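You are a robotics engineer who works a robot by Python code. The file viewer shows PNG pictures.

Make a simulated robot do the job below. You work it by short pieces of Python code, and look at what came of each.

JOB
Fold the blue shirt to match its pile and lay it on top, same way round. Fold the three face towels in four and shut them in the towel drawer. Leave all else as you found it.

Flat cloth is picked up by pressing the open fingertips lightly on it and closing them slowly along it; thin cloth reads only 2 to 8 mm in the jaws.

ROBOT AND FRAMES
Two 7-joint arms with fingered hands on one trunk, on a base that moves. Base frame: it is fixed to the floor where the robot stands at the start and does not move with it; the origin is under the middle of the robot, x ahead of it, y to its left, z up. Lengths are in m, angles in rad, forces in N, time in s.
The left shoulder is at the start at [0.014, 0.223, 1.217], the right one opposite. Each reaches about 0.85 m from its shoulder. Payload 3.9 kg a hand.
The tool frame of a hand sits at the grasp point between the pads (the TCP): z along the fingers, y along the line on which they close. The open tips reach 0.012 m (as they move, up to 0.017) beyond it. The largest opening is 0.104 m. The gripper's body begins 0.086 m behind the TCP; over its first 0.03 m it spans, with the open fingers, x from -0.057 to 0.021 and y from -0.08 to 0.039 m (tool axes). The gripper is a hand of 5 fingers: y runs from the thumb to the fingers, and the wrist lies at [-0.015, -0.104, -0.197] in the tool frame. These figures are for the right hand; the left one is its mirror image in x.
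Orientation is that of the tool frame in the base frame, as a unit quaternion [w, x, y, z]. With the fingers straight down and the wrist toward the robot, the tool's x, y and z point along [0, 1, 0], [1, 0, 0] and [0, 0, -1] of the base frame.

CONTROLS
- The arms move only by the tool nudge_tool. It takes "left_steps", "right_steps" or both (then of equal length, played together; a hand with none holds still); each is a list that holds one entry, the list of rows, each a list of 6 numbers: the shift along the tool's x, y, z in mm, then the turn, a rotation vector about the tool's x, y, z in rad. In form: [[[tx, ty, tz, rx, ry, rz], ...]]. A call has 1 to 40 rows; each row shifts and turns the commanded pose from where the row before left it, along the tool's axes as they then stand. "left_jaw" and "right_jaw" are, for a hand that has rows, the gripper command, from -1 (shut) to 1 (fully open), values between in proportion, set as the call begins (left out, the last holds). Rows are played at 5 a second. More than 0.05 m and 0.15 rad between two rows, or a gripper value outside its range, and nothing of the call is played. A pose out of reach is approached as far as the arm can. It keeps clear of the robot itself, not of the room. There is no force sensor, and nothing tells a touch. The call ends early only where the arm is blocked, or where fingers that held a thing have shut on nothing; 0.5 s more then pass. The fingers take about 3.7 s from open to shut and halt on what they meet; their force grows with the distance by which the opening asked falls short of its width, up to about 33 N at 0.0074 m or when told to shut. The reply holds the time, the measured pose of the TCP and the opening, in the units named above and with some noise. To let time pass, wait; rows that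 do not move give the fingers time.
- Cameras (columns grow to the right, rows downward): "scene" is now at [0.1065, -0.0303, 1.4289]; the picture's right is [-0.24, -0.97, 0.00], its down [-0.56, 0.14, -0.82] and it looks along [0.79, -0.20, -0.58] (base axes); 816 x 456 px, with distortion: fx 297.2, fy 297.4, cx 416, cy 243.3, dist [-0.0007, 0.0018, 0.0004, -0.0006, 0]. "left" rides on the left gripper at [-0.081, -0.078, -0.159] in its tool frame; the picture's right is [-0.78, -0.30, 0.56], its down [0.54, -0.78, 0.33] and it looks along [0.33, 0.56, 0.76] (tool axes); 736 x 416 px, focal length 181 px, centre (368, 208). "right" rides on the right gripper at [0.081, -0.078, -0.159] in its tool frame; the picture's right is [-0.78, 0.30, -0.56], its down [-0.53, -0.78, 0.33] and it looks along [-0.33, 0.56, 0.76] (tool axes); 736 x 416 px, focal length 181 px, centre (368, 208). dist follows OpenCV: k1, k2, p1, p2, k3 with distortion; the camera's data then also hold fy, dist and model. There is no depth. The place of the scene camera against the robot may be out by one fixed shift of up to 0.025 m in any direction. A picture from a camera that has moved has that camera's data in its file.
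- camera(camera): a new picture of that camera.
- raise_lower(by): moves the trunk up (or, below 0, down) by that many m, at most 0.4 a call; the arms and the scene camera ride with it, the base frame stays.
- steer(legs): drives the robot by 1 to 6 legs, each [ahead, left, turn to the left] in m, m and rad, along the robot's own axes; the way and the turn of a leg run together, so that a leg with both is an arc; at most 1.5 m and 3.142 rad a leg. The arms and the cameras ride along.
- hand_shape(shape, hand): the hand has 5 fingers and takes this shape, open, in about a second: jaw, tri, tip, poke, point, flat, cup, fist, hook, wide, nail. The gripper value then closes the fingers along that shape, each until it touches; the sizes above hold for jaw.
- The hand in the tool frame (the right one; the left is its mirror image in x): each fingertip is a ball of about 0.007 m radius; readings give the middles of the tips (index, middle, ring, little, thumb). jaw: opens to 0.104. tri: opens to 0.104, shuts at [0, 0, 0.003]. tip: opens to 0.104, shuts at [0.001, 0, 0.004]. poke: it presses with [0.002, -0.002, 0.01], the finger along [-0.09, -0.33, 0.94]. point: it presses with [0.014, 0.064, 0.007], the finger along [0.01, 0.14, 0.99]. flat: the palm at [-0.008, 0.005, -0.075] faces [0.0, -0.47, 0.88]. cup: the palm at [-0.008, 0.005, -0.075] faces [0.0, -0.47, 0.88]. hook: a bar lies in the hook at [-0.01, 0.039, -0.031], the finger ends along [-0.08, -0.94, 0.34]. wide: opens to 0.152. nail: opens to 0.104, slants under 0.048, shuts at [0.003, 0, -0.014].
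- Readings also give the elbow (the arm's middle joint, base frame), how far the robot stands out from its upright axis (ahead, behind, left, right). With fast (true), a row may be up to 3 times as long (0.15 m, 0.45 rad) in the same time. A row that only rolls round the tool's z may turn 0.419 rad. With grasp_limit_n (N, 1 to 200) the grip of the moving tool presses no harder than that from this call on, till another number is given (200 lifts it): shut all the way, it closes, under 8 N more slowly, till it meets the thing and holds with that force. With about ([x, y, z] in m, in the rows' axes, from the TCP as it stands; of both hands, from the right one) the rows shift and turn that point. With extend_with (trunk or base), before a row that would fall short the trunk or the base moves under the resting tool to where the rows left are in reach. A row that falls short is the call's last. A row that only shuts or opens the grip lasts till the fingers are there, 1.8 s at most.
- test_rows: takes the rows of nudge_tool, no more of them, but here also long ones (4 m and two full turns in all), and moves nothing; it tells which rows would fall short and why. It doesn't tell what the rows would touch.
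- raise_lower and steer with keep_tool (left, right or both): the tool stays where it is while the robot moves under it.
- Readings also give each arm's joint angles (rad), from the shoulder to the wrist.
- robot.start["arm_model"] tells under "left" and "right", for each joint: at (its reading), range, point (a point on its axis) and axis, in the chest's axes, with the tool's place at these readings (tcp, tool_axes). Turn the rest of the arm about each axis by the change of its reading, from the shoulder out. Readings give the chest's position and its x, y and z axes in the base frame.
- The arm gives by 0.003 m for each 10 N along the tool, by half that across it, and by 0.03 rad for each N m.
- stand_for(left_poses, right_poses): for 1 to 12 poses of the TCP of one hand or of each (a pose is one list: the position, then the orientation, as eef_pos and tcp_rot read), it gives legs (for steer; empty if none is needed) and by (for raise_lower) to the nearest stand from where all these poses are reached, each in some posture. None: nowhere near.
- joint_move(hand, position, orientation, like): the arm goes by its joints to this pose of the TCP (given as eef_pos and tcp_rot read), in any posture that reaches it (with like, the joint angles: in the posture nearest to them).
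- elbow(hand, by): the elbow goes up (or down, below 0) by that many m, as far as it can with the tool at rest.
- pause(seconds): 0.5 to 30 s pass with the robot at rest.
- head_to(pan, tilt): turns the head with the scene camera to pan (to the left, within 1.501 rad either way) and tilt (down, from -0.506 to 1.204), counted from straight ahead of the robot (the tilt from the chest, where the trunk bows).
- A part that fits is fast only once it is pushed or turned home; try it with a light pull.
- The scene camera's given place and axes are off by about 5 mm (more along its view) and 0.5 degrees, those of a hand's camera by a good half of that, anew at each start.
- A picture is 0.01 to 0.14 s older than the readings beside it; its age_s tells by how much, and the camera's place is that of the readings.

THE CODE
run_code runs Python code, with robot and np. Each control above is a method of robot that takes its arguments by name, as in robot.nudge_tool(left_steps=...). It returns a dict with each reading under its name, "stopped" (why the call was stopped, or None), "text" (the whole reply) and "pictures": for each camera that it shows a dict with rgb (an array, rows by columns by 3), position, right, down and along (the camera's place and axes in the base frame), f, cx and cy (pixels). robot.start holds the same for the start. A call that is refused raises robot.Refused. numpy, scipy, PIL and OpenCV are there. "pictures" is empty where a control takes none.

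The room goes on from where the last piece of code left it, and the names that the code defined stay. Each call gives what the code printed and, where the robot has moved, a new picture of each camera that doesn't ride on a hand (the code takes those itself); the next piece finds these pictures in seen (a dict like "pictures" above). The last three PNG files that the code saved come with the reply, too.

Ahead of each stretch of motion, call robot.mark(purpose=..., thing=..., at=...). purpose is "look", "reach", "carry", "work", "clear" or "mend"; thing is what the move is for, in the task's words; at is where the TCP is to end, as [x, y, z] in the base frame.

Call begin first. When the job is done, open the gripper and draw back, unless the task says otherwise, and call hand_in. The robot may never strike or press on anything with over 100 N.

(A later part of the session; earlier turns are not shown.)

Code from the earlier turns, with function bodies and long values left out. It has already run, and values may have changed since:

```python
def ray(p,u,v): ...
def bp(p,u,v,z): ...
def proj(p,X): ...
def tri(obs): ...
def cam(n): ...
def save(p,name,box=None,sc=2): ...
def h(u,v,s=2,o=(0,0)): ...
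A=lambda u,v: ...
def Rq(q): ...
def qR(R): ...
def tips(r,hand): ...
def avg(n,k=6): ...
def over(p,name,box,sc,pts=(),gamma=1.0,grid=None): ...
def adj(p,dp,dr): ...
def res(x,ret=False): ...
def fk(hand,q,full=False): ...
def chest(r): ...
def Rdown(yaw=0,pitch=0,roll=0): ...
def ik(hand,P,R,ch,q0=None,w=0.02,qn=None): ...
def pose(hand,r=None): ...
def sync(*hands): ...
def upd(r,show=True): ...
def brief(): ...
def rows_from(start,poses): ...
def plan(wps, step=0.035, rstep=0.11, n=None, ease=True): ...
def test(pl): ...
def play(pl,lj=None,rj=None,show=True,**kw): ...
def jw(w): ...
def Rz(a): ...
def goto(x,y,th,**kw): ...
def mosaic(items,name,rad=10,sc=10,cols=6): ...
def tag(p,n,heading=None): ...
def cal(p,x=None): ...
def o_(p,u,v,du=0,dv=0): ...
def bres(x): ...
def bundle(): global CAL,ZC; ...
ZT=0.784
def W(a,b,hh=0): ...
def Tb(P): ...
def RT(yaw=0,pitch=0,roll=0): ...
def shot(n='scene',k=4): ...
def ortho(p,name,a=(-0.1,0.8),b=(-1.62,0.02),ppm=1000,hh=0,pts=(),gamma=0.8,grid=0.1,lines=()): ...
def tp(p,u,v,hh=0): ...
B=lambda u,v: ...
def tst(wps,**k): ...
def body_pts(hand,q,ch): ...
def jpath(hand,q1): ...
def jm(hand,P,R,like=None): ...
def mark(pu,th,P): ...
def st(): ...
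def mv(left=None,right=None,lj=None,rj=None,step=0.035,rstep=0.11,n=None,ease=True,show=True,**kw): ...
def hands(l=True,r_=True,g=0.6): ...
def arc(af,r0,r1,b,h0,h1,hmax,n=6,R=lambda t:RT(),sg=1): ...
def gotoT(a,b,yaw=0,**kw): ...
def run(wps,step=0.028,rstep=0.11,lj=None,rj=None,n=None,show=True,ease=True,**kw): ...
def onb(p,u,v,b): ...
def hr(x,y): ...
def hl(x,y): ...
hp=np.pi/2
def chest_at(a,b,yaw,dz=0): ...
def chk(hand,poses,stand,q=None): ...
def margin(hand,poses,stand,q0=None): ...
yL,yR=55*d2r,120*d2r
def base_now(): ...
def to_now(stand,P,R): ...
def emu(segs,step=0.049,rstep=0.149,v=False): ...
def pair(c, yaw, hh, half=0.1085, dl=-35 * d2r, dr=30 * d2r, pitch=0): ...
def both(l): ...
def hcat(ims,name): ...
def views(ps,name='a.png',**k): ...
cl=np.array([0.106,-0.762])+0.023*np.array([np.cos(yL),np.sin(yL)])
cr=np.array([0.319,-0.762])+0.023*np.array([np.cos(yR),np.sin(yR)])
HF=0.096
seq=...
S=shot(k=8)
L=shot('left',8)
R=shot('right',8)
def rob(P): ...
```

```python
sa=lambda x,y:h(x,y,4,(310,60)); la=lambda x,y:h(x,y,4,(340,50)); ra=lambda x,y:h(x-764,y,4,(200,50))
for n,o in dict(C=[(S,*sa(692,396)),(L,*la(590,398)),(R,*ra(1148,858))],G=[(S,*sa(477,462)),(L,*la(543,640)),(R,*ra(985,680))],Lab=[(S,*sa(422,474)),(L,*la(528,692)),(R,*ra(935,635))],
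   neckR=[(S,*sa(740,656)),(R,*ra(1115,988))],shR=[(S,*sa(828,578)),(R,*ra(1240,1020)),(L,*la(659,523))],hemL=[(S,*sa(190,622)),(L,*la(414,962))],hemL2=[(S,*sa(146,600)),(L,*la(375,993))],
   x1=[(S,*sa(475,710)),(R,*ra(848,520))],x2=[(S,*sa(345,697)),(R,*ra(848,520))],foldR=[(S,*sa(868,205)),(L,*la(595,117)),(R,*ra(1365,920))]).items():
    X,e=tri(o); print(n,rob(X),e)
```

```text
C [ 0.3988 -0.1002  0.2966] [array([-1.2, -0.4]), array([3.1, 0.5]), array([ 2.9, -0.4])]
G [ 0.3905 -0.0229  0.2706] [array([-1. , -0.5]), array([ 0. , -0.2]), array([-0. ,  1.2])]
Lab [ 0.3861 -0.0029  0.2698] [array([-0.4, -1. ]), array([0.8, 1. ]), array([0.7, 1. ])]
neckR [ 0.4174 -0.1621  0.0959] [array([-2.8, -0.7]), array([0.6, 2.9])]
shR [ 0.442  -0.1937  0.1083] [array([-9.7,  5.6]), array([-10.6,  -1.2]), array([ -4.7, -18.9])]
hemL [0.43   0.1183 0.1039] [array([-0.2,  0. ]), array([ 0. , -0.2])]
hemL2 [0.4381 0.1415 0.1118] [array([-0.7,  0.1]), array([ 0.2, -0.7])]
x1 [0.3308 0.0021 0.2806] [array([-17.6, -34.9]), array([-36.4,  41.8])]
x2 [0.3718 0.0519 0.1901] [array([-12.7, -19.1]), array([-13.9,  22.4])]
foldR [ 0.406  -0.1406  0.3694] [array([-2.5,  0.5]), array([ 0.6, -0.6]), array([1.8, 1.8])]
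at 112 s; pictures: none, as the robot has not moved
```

```python
mark('carry','blue shirt',W(0.19,-1.23,0.39))
gotoT(-0.24,-1.305,0); st()
S=shot();L=shot('left');R=shot('right'); save(L,'l.png');save(R,'r.png'); ortho(S,'a.png',a=(-0.1,0.8),b=(-1.62,-1.0),ppm=1000,hh=0.026,grid=0.05)
```

```text
t 114.4 stopped None base [0.379, -1.4818, -0.05] chest [0.3525, -1.4807, 1.217] out [0.48, 0.35, 0.5, 0.49]
  left [0.8091, -1.4272, 1.1739] w 0.0 err [0. 0. 0.] q [1.789, 0.747, -1.299, 2.07, 1.374, -1.349, 0.742] el [0.661, -1.064, 1.274]
  right [0.7973, -1.6191, 1.1734] w 0.0 err [0. 0. 0.] q [1.351, 0.646, -0.742, 2.121, 1.169, -1.754, 0.661] el [0.634, -1.905, 1.169]
robot T [-0.2332 -1.3093] 0.009499999999999995
left T [ 0.1929 -1.2292  0.3899] err [0. 0. 0.] rot [0. 0. 0.] w 0.0 tips h [384.1, 385.2, 390.5, 404.3, 385.5]
right T [ 0.1926 -1.4215  0.3894] err [0. 0. 0.] rot [0. 0. 0.] w 0.0 tips h [385.6, 385.1, 390.0, 404.1, 384.4]
at 118 s; pictures: scene, l.png, r.png, a.png
```

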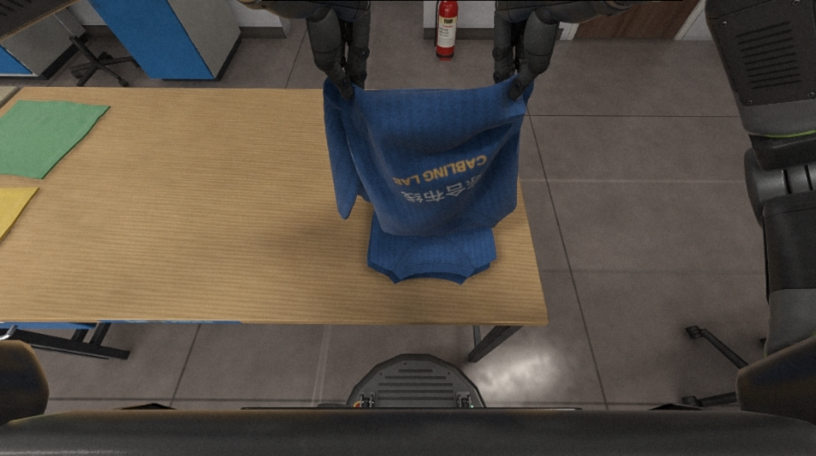

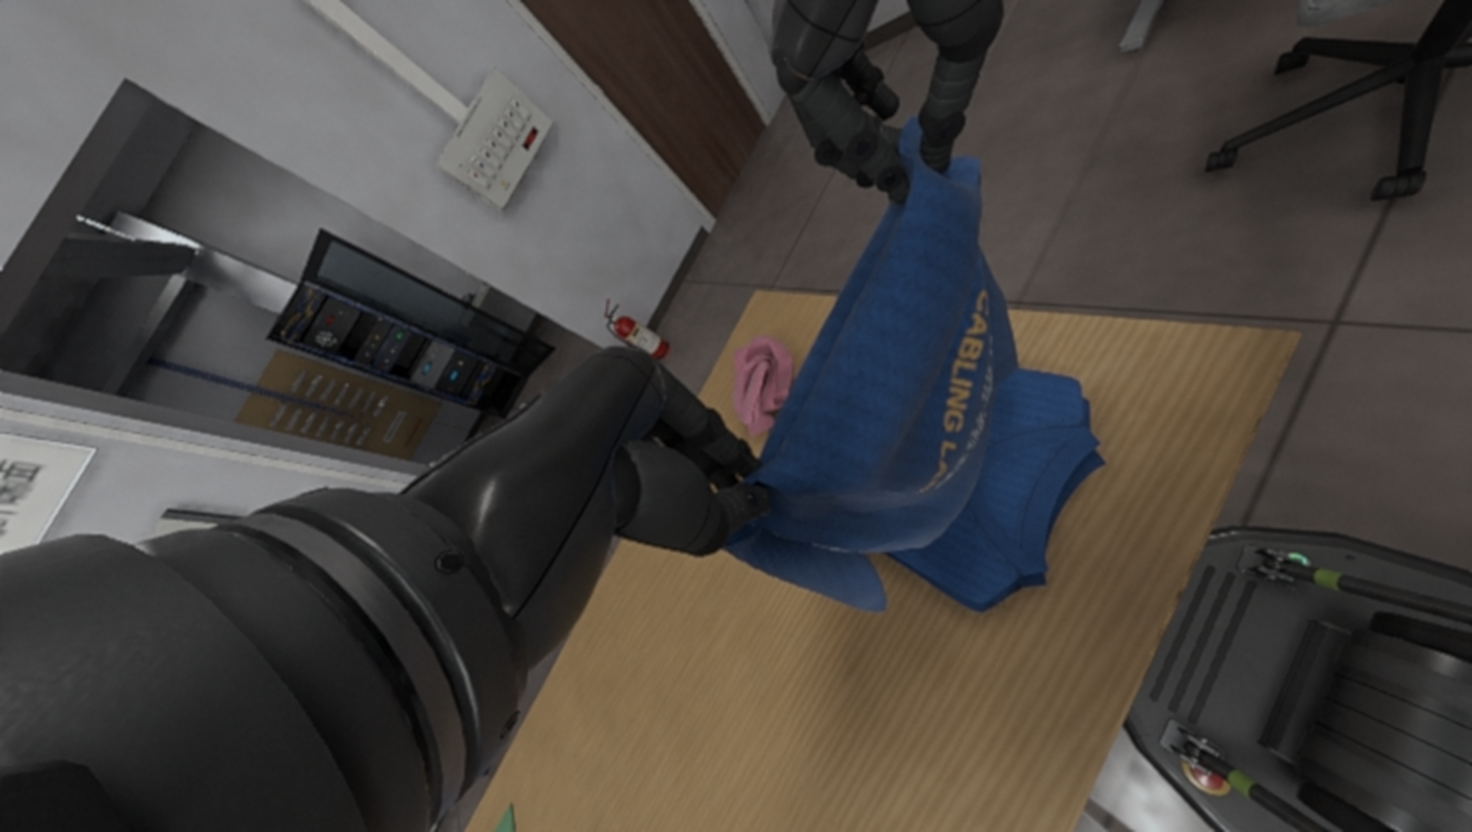

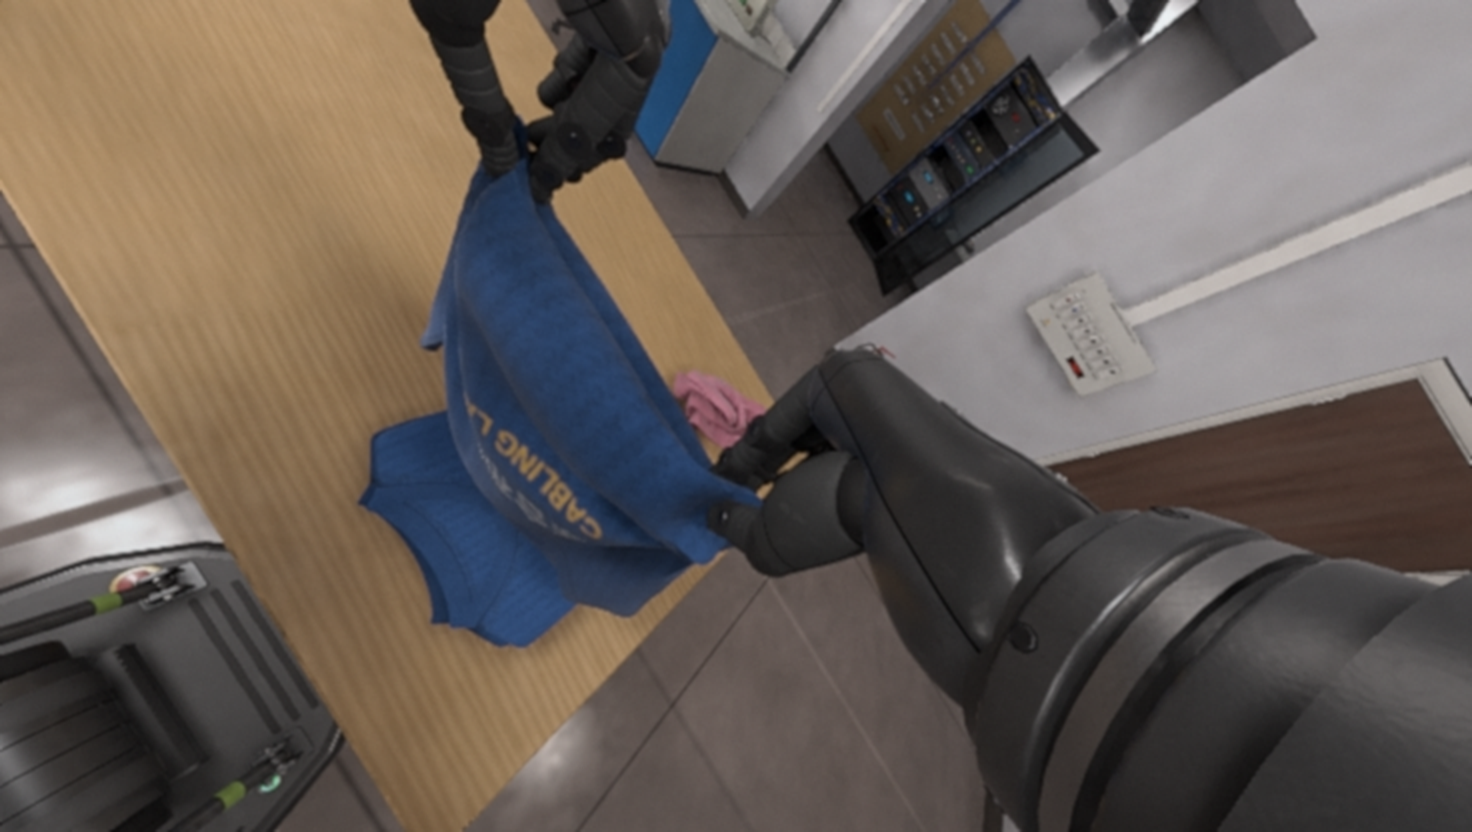

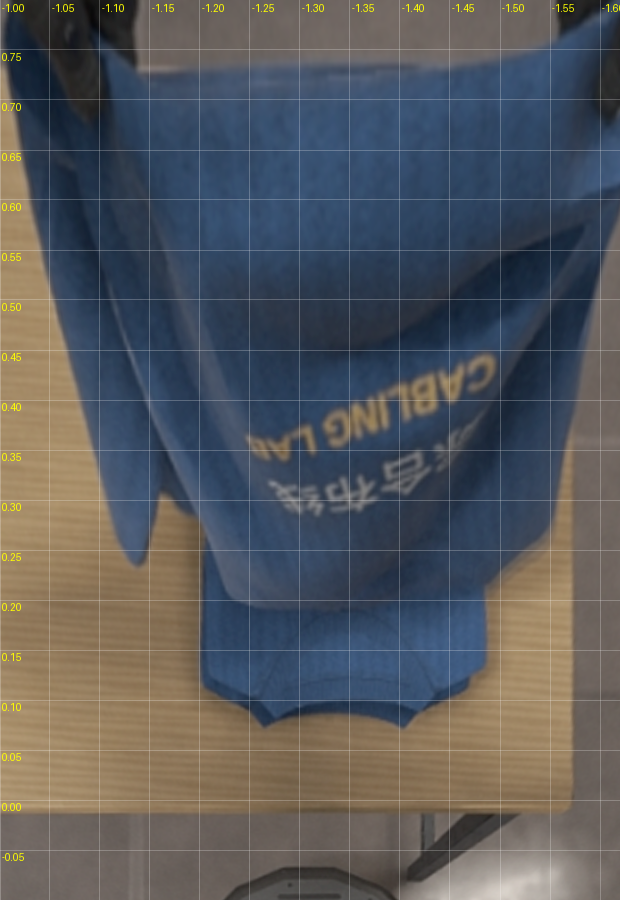

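```python
S=shot(k=8);L=shot('left',8);R=shot('right',8)
over(S,'a.png',(310,70,540,300),4.5,[],0.55,10)
hcat([over(L,None,(350,200,520,330),5,[],0.5,10),over(R,None,(190,60,300,200),5,[],0.5,10)],'b.png')
for n,o in dict(hemL=[(S,345,218),(L,441,304),(R,211,173.5)],hemLb=[(S,340,212),(L,437,305),(R,211,173.5)]).items():
    X,e=tri(o); print(n,Tb(X),e)
for n,o in dict(neckL=[(S,394,282),(L,*h(1046,584)),(R,*h(359,502))],neckR=[(S,462,284),(L,*h(1105,462)),(R,*h(431,623))]).items():
    X,e=tri(o); print(n,Tb(X),e)
```

```text
hemL [ 0.1816 -1.1623  0.1067] [array([-0.4,  0.4]), array([ 1. , -0.3]), array([ 1. , -0.8])]
hemLb [ 0.1839 -1.1592  0.1167] [array([2.2, 2.7]), array([ 1.7, -0.7]), array([ 1.6, -4.9])]
neckL [ 0.0837 -1.2627  0.005 ] [array([ 0.6, -0. ]), array([-0.3,  0.3]), array([-0.3, -0.1])]
neckR [ 0.0821 -1.4091  0.0023] [array([-0.6, -0.4]), array([0.6, 0.4]), array([0.7, 0.6])]
at 118 s; pictures: a.png, b.png
```

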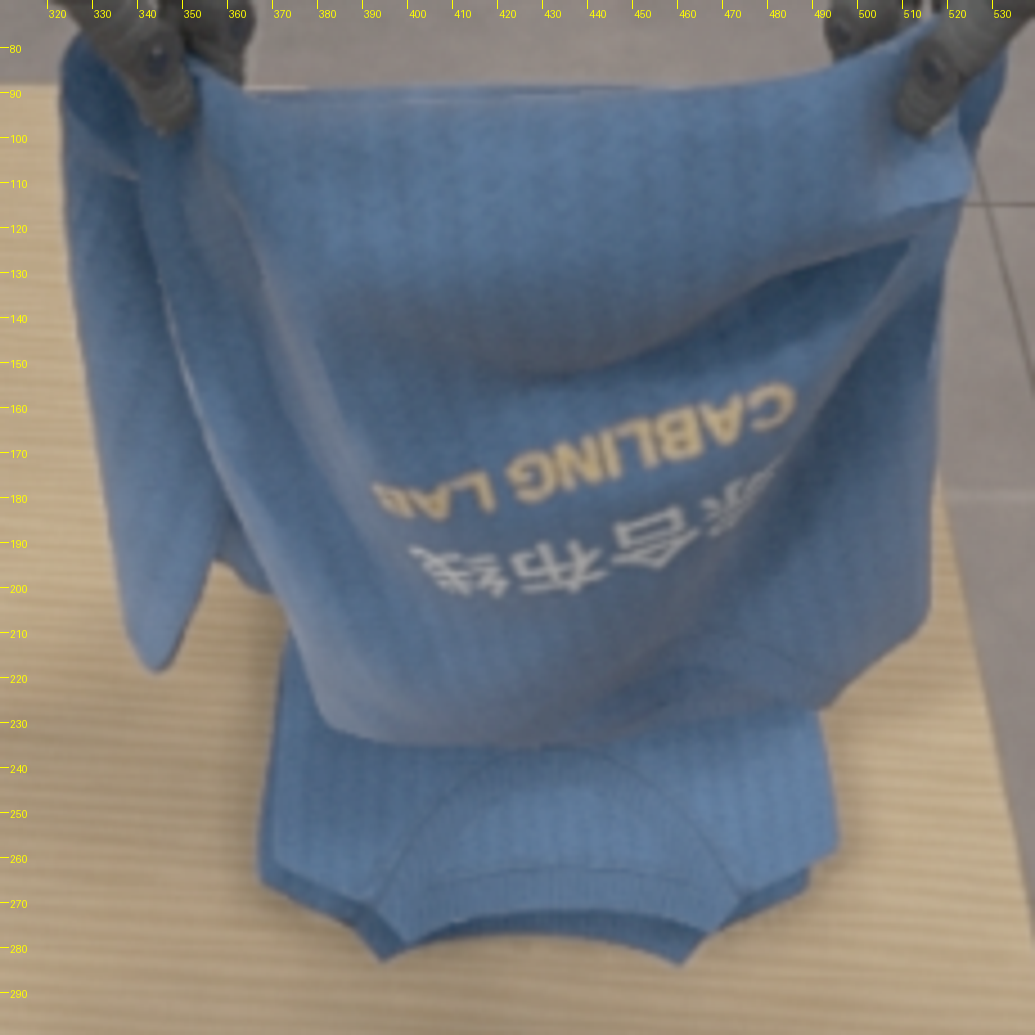

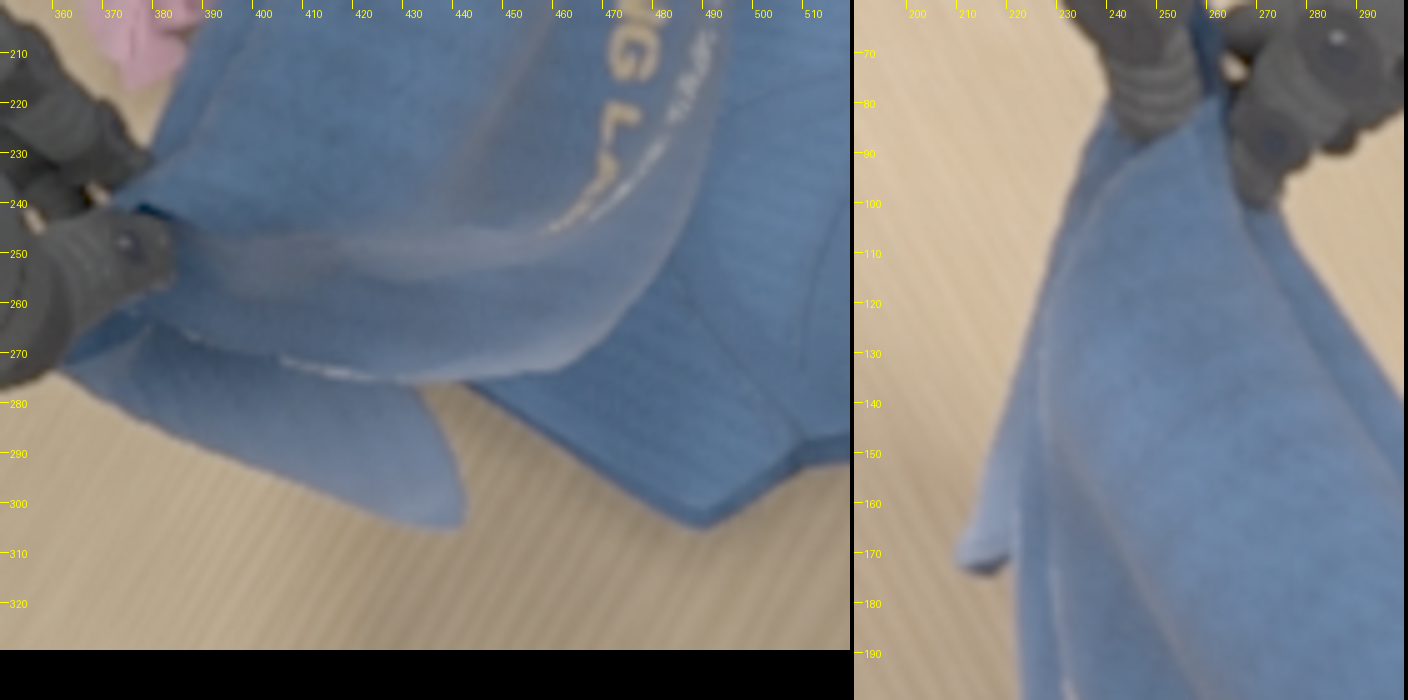

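```python
bc=-1.35
seq=[pair((0.095,bc),0,0.375,half=HF,pitch=-0.05),pair((0.095,bc),0,0.335,half=HF,pitch=0),pair((0.13,bc),0,0.292,half=HF),pair((0.19,bc),0,0.23,half=HF)]
mark('carry','blue shirt',W(0.378,bc+HF,0.058)); run(both(seq),step=0.02)
S=shot();L=shot('left');R=shot('right'); save(L,'l.png');save(R,'r.png'); over(S,'a.png',(310,100,560,330),4.5,[],0.55,10)
```

```text
t 122.1
left T [ 0.1901 -1.2532  0.2297] err [ 0.1  0.8 -0.3] rot [ 0.004 -0.     0.002] w 0.0 tips h [223.9, 224.2, 228.8, 241.7, 226.3]
right T [ 0.1902 -1.4451  0.2298] err [ 0.2  0.9 -0.2] rot [-0.001 -0.002 -0.003] w 0.0 tips h [226.0, 224.7, 229.8, 242.5, 227.4]
at 131 s; pictures: scene, l.png, r.png, a.png
```

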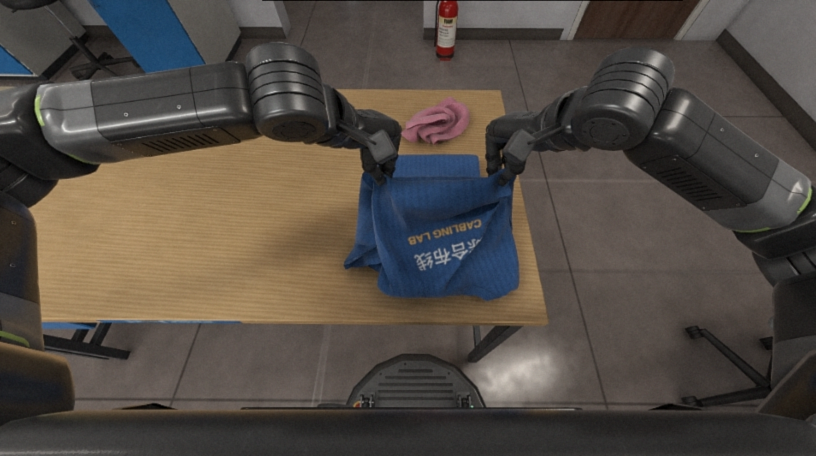

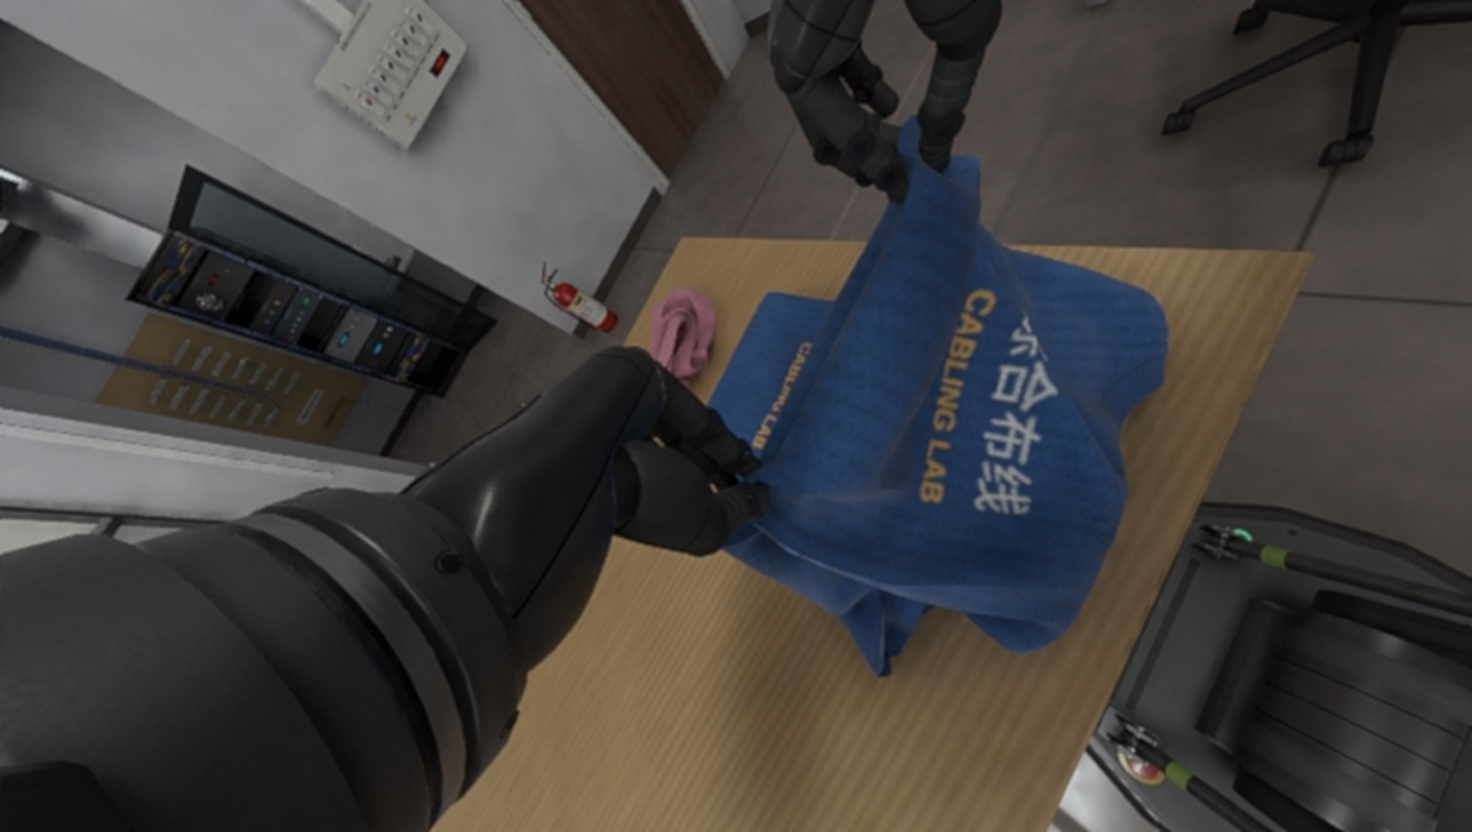

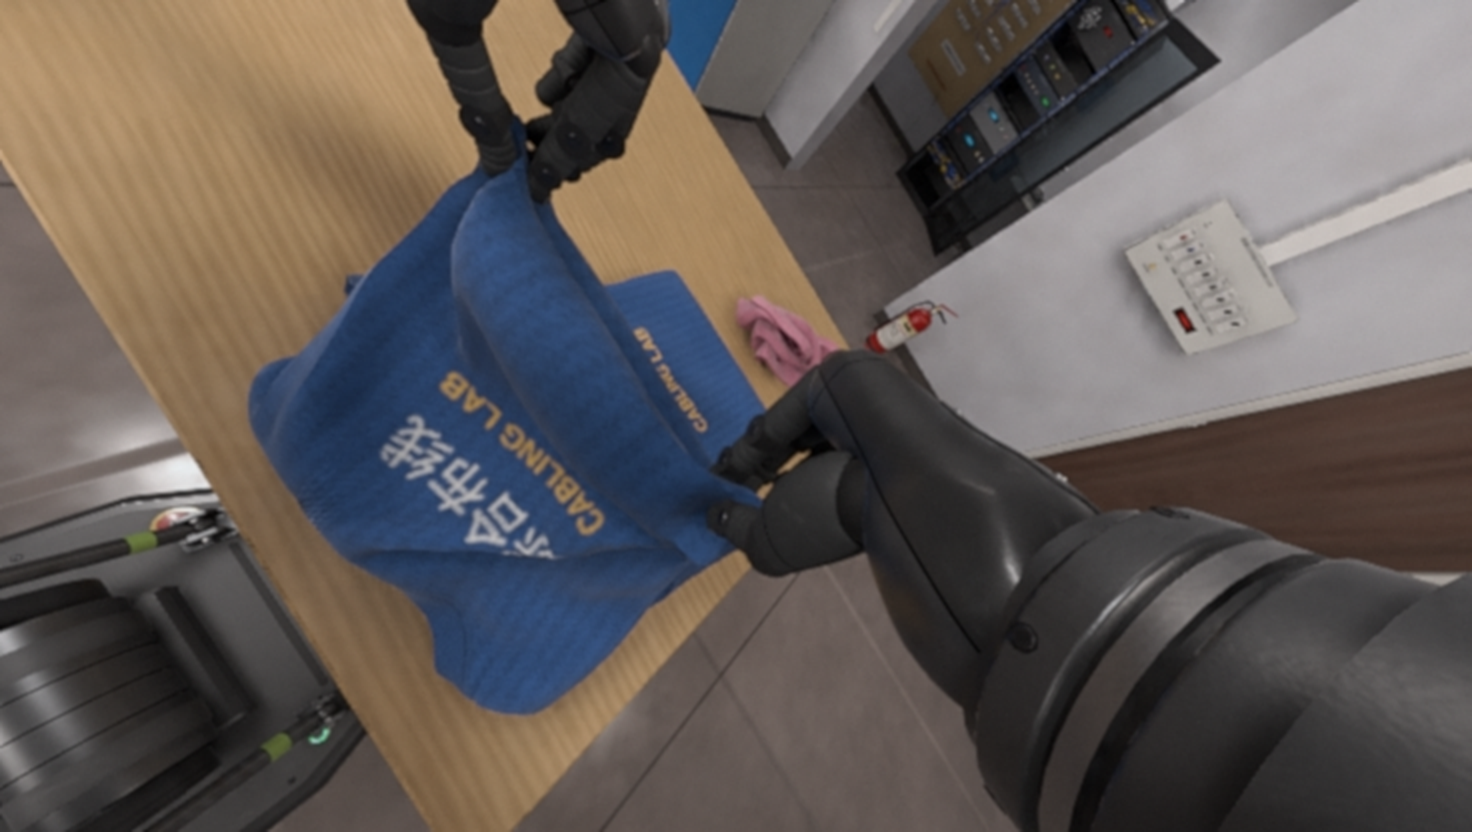

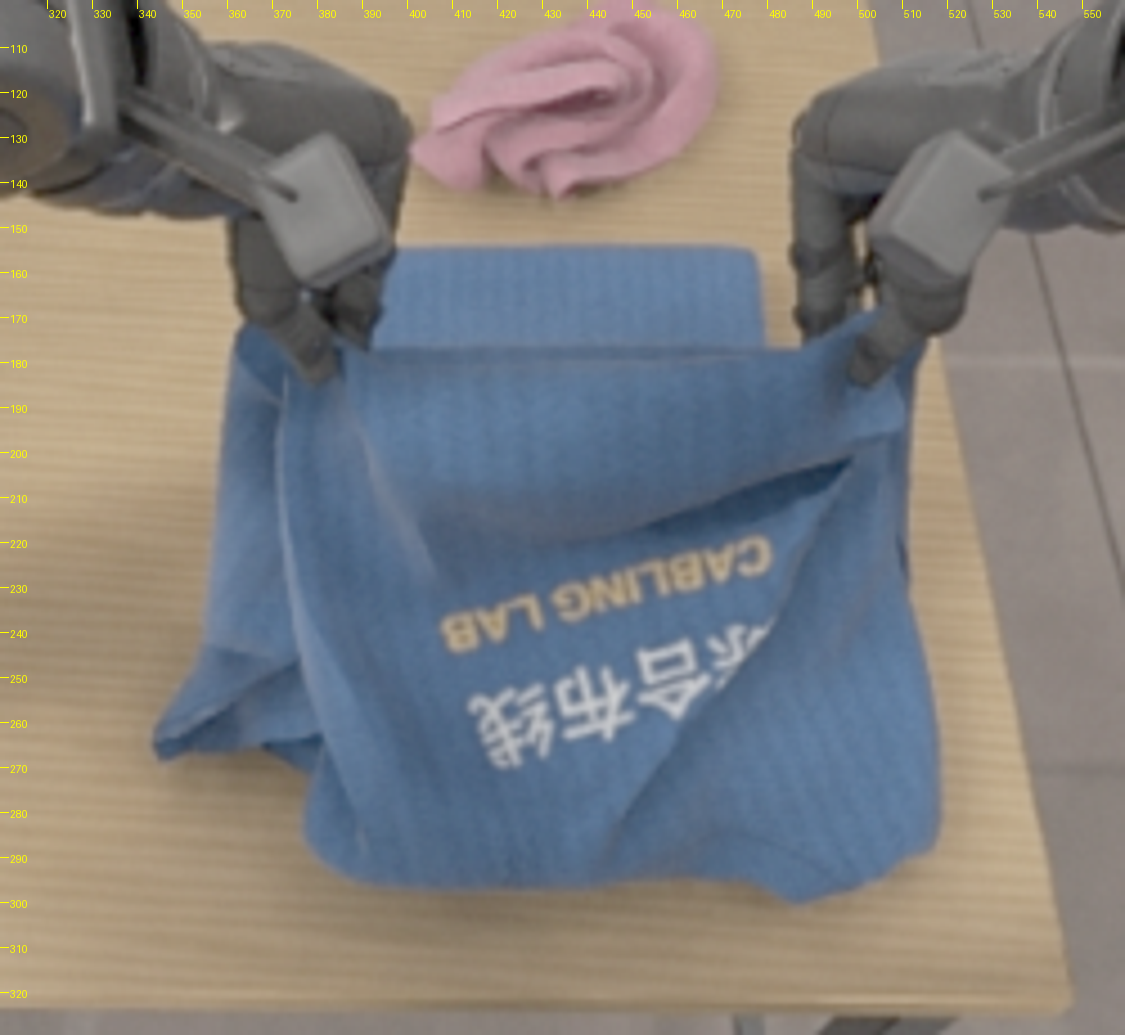

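```python
seq=[pair((0.16,bc),0,0.31,half=HF),pair((0.18,bc),0,0.39,half=HF,pitch=-0.1)]
mark('mend','blue shirt',seq[-1][0][0]); run(both(seq),step=0.025)
gotoT(-0.17,-0.92,0); st()
S=shot();L=shot('left');R=shot('right'); save(L,'l.png');save(R,'r.png'); ortho(S,'a.png',a=(-0.1,0.8),b=(-1.62,-0.6),ppm=1000,hh=0.026,grid=0.05)
```

```text
t 134.1
left T [ 0.1795 -1.2537  0.3901] err [-0.5  0.3  0.1] rot [ 0.003  0.    -0.001] w 0.0 tips h [384.3, 385.4, 390.8, 404.6, 385.7]
right T [ 0.1804 -1.4454  0.3909] err [0.4 0.6 0.9] rot [ 0.001 -0.     0.   ] w 0.0 tips h [386.9, 386.6, 392.3, 405.8, 386.3]
t 137.7 stopped None base [0.4631, -1.0965, -0.064] chest [0.4394, -1.0926, 1.2177] out [0.46, 0.35, 0.48, 0.52]
  left [0.8816, -1.0665, 1.1737] w 0.0 err [0. 0. 0.] q [1.81, 0.682, -1.314, 2.093, 1.354, -1.367, 0.829] el [0.762, -0.698, 1.282]
  right [0.8692, -1.258, 1.174] w 0.0 err [0. 0. 0.] q [1.382, 0.768, -0.77, 2.169, 1.253, -1.695, 0.665] el [0.693, -1.55, 1.182]
robot T [-0.1721 -0.9197] -0.004500000000000004
left T [ 0.2439 -0.8648  0.3897] err [0. 0. 0.] rot [0. 0. 0.] w 0.0 tips h [383.9, 384.8, 390.3, 404.1, 385.3]
right T [ 0.2429 -1.0567  0.39  ] err [0. 0. 0.] rot [0. 0. 0.] w 0.0 tips h [386.0, 385.7, 391.4, 404.9, 385.4]
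at 139 s; pictures: scene, l.png, r.png, a.png
```

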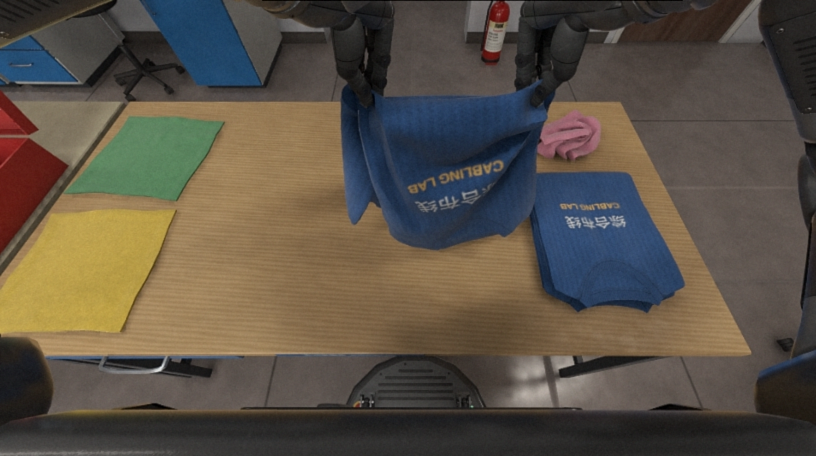

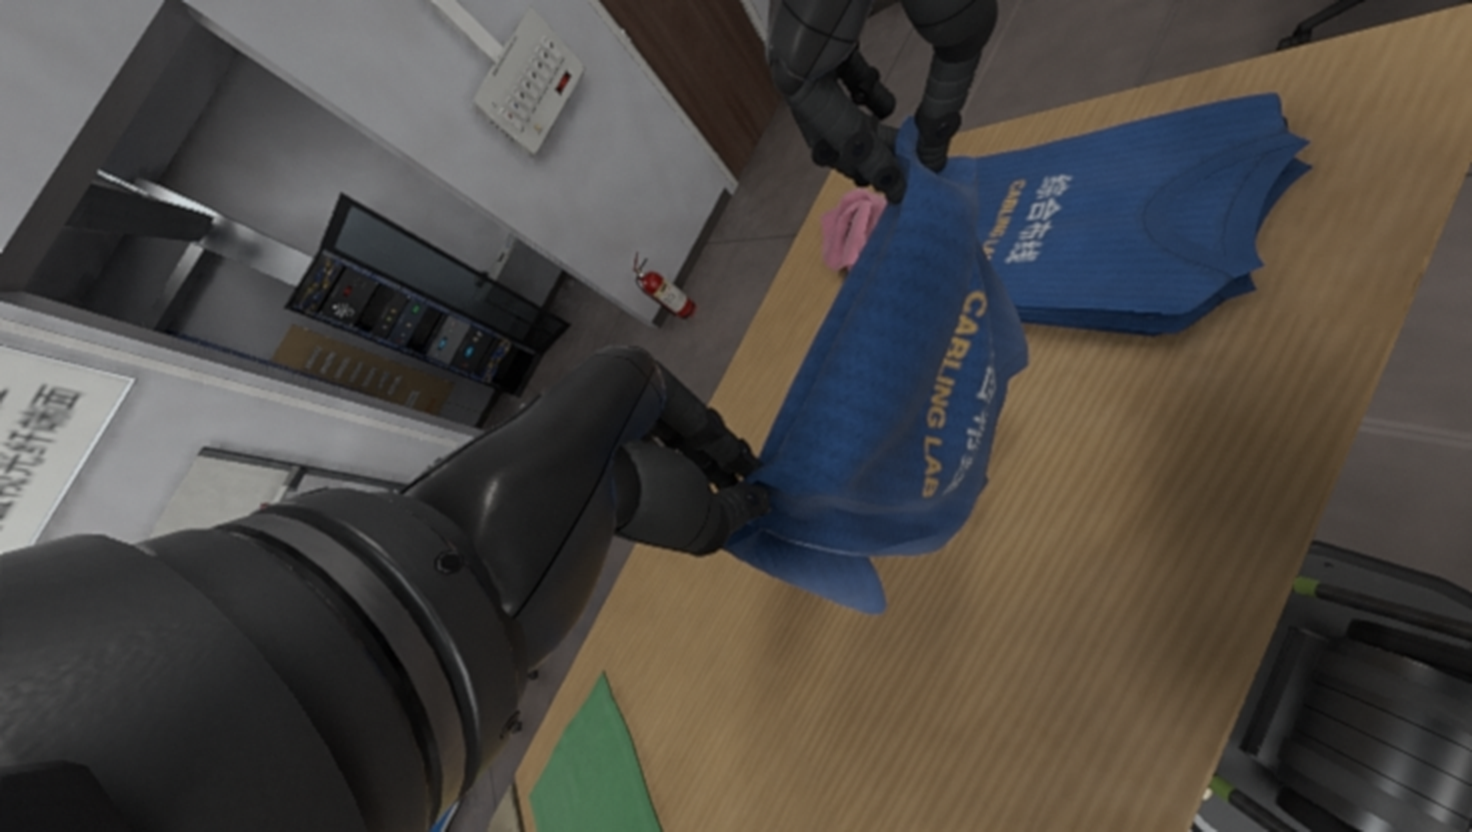

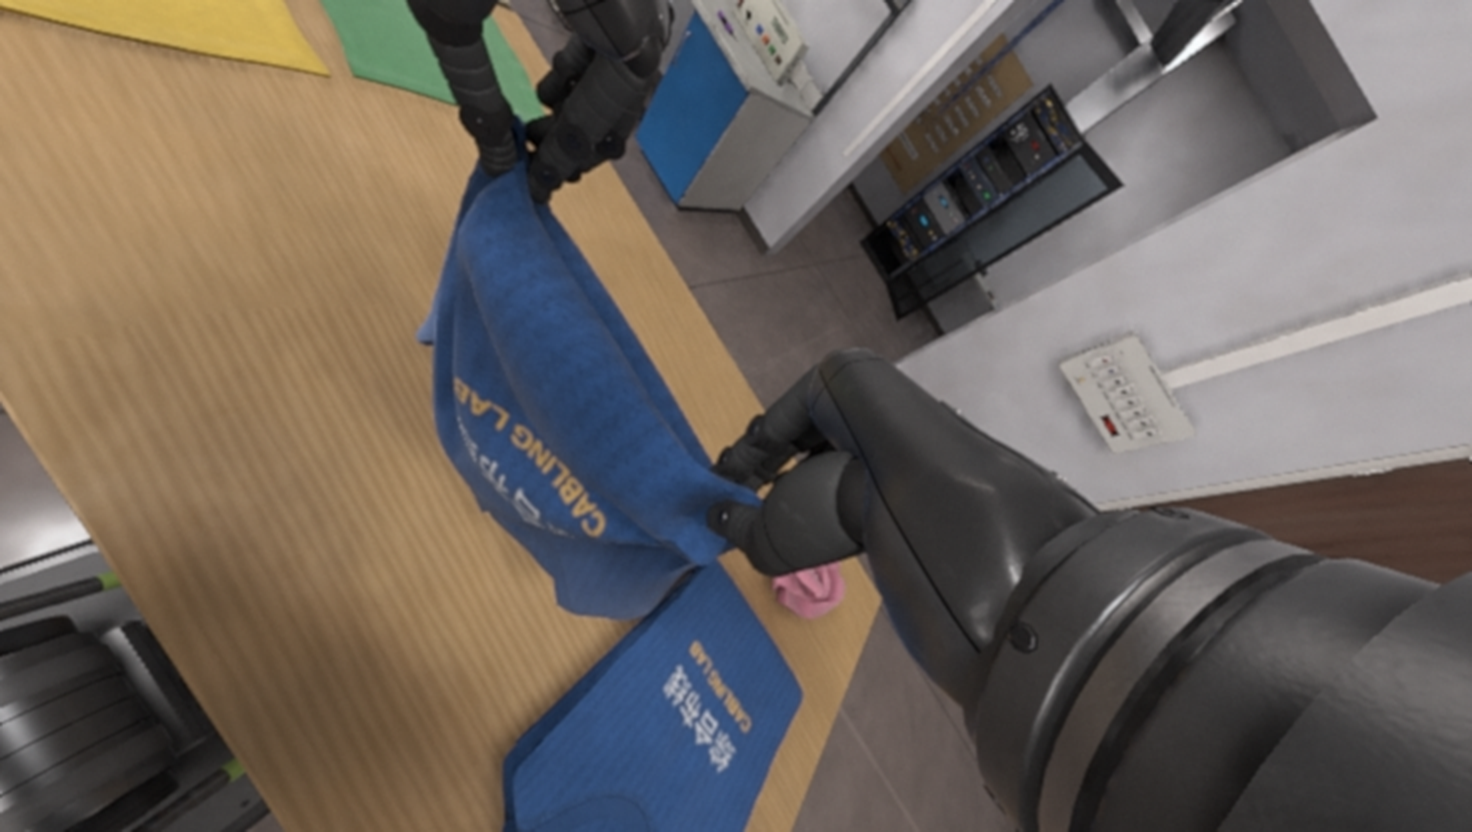

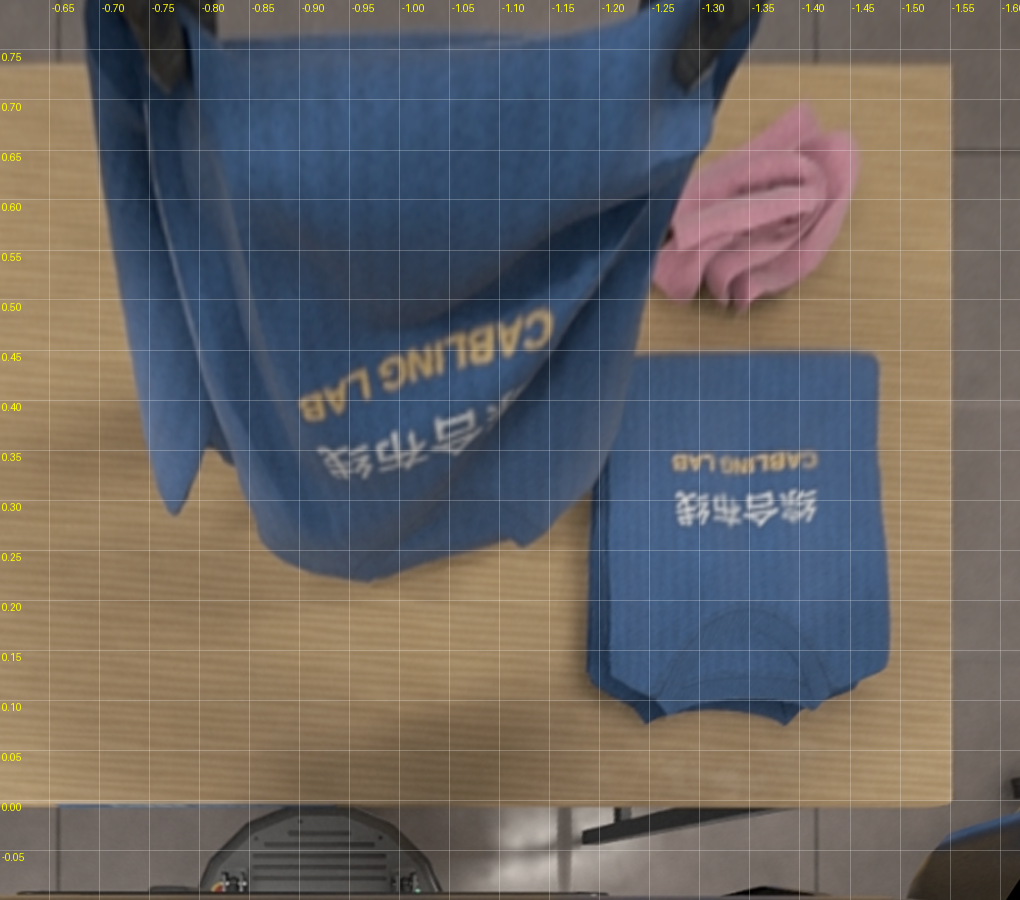

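```python
bc=-0.90; yw=0.1
seq=[pair((0.42,bc),yw,0.385,half=HF,pitch=-0.15),pair((0.51,bc),yw,0.365,half=HF,pitch=-0.2),pair((0.50,bc),yw,0.335,half=HF,pitch=-0.2),pair((0.42,bc-0.008),yw,0.28,half=HF,pitch=-0.2),pair((0.285,bc-0.02),yw,0.15,half=HF,pitch=-0.1),pair((0.15,bc-0.035),yw,0.03,half=HF)]
mark('mend','blue shirt',seq[-1][0][0]); run(both(seq),step=0.025)
S=shot();L=shot('left');R=shot('right'); save(L,'l.png');save(R,'r.png'); ortho(S,'a.png',a=(-0.05,0.65),b=(-1.25,-0.6),ppm=1400,hh=0.01,grid=0.05)
```

```text
t 147.0
left T [ 0.1415 -0.84    0.0306] err [ 1.1 -0.5  0.6] rot [ 0.003 -0.005  0.001] w 0.0 tips h [24.8, 25.0, 29.7, 42.7, 27.2]
right T [ 0.1606 -1.0308  0.0298] err [ 1.  -0.3 -0.2] rot [-0.    -0.004 -0.002] w 0.0 tips h [26.3, 24.7, 29.7, 42.5, 26.3]
at 147 s; pictures: scene, l.png, r.png, a.png
```

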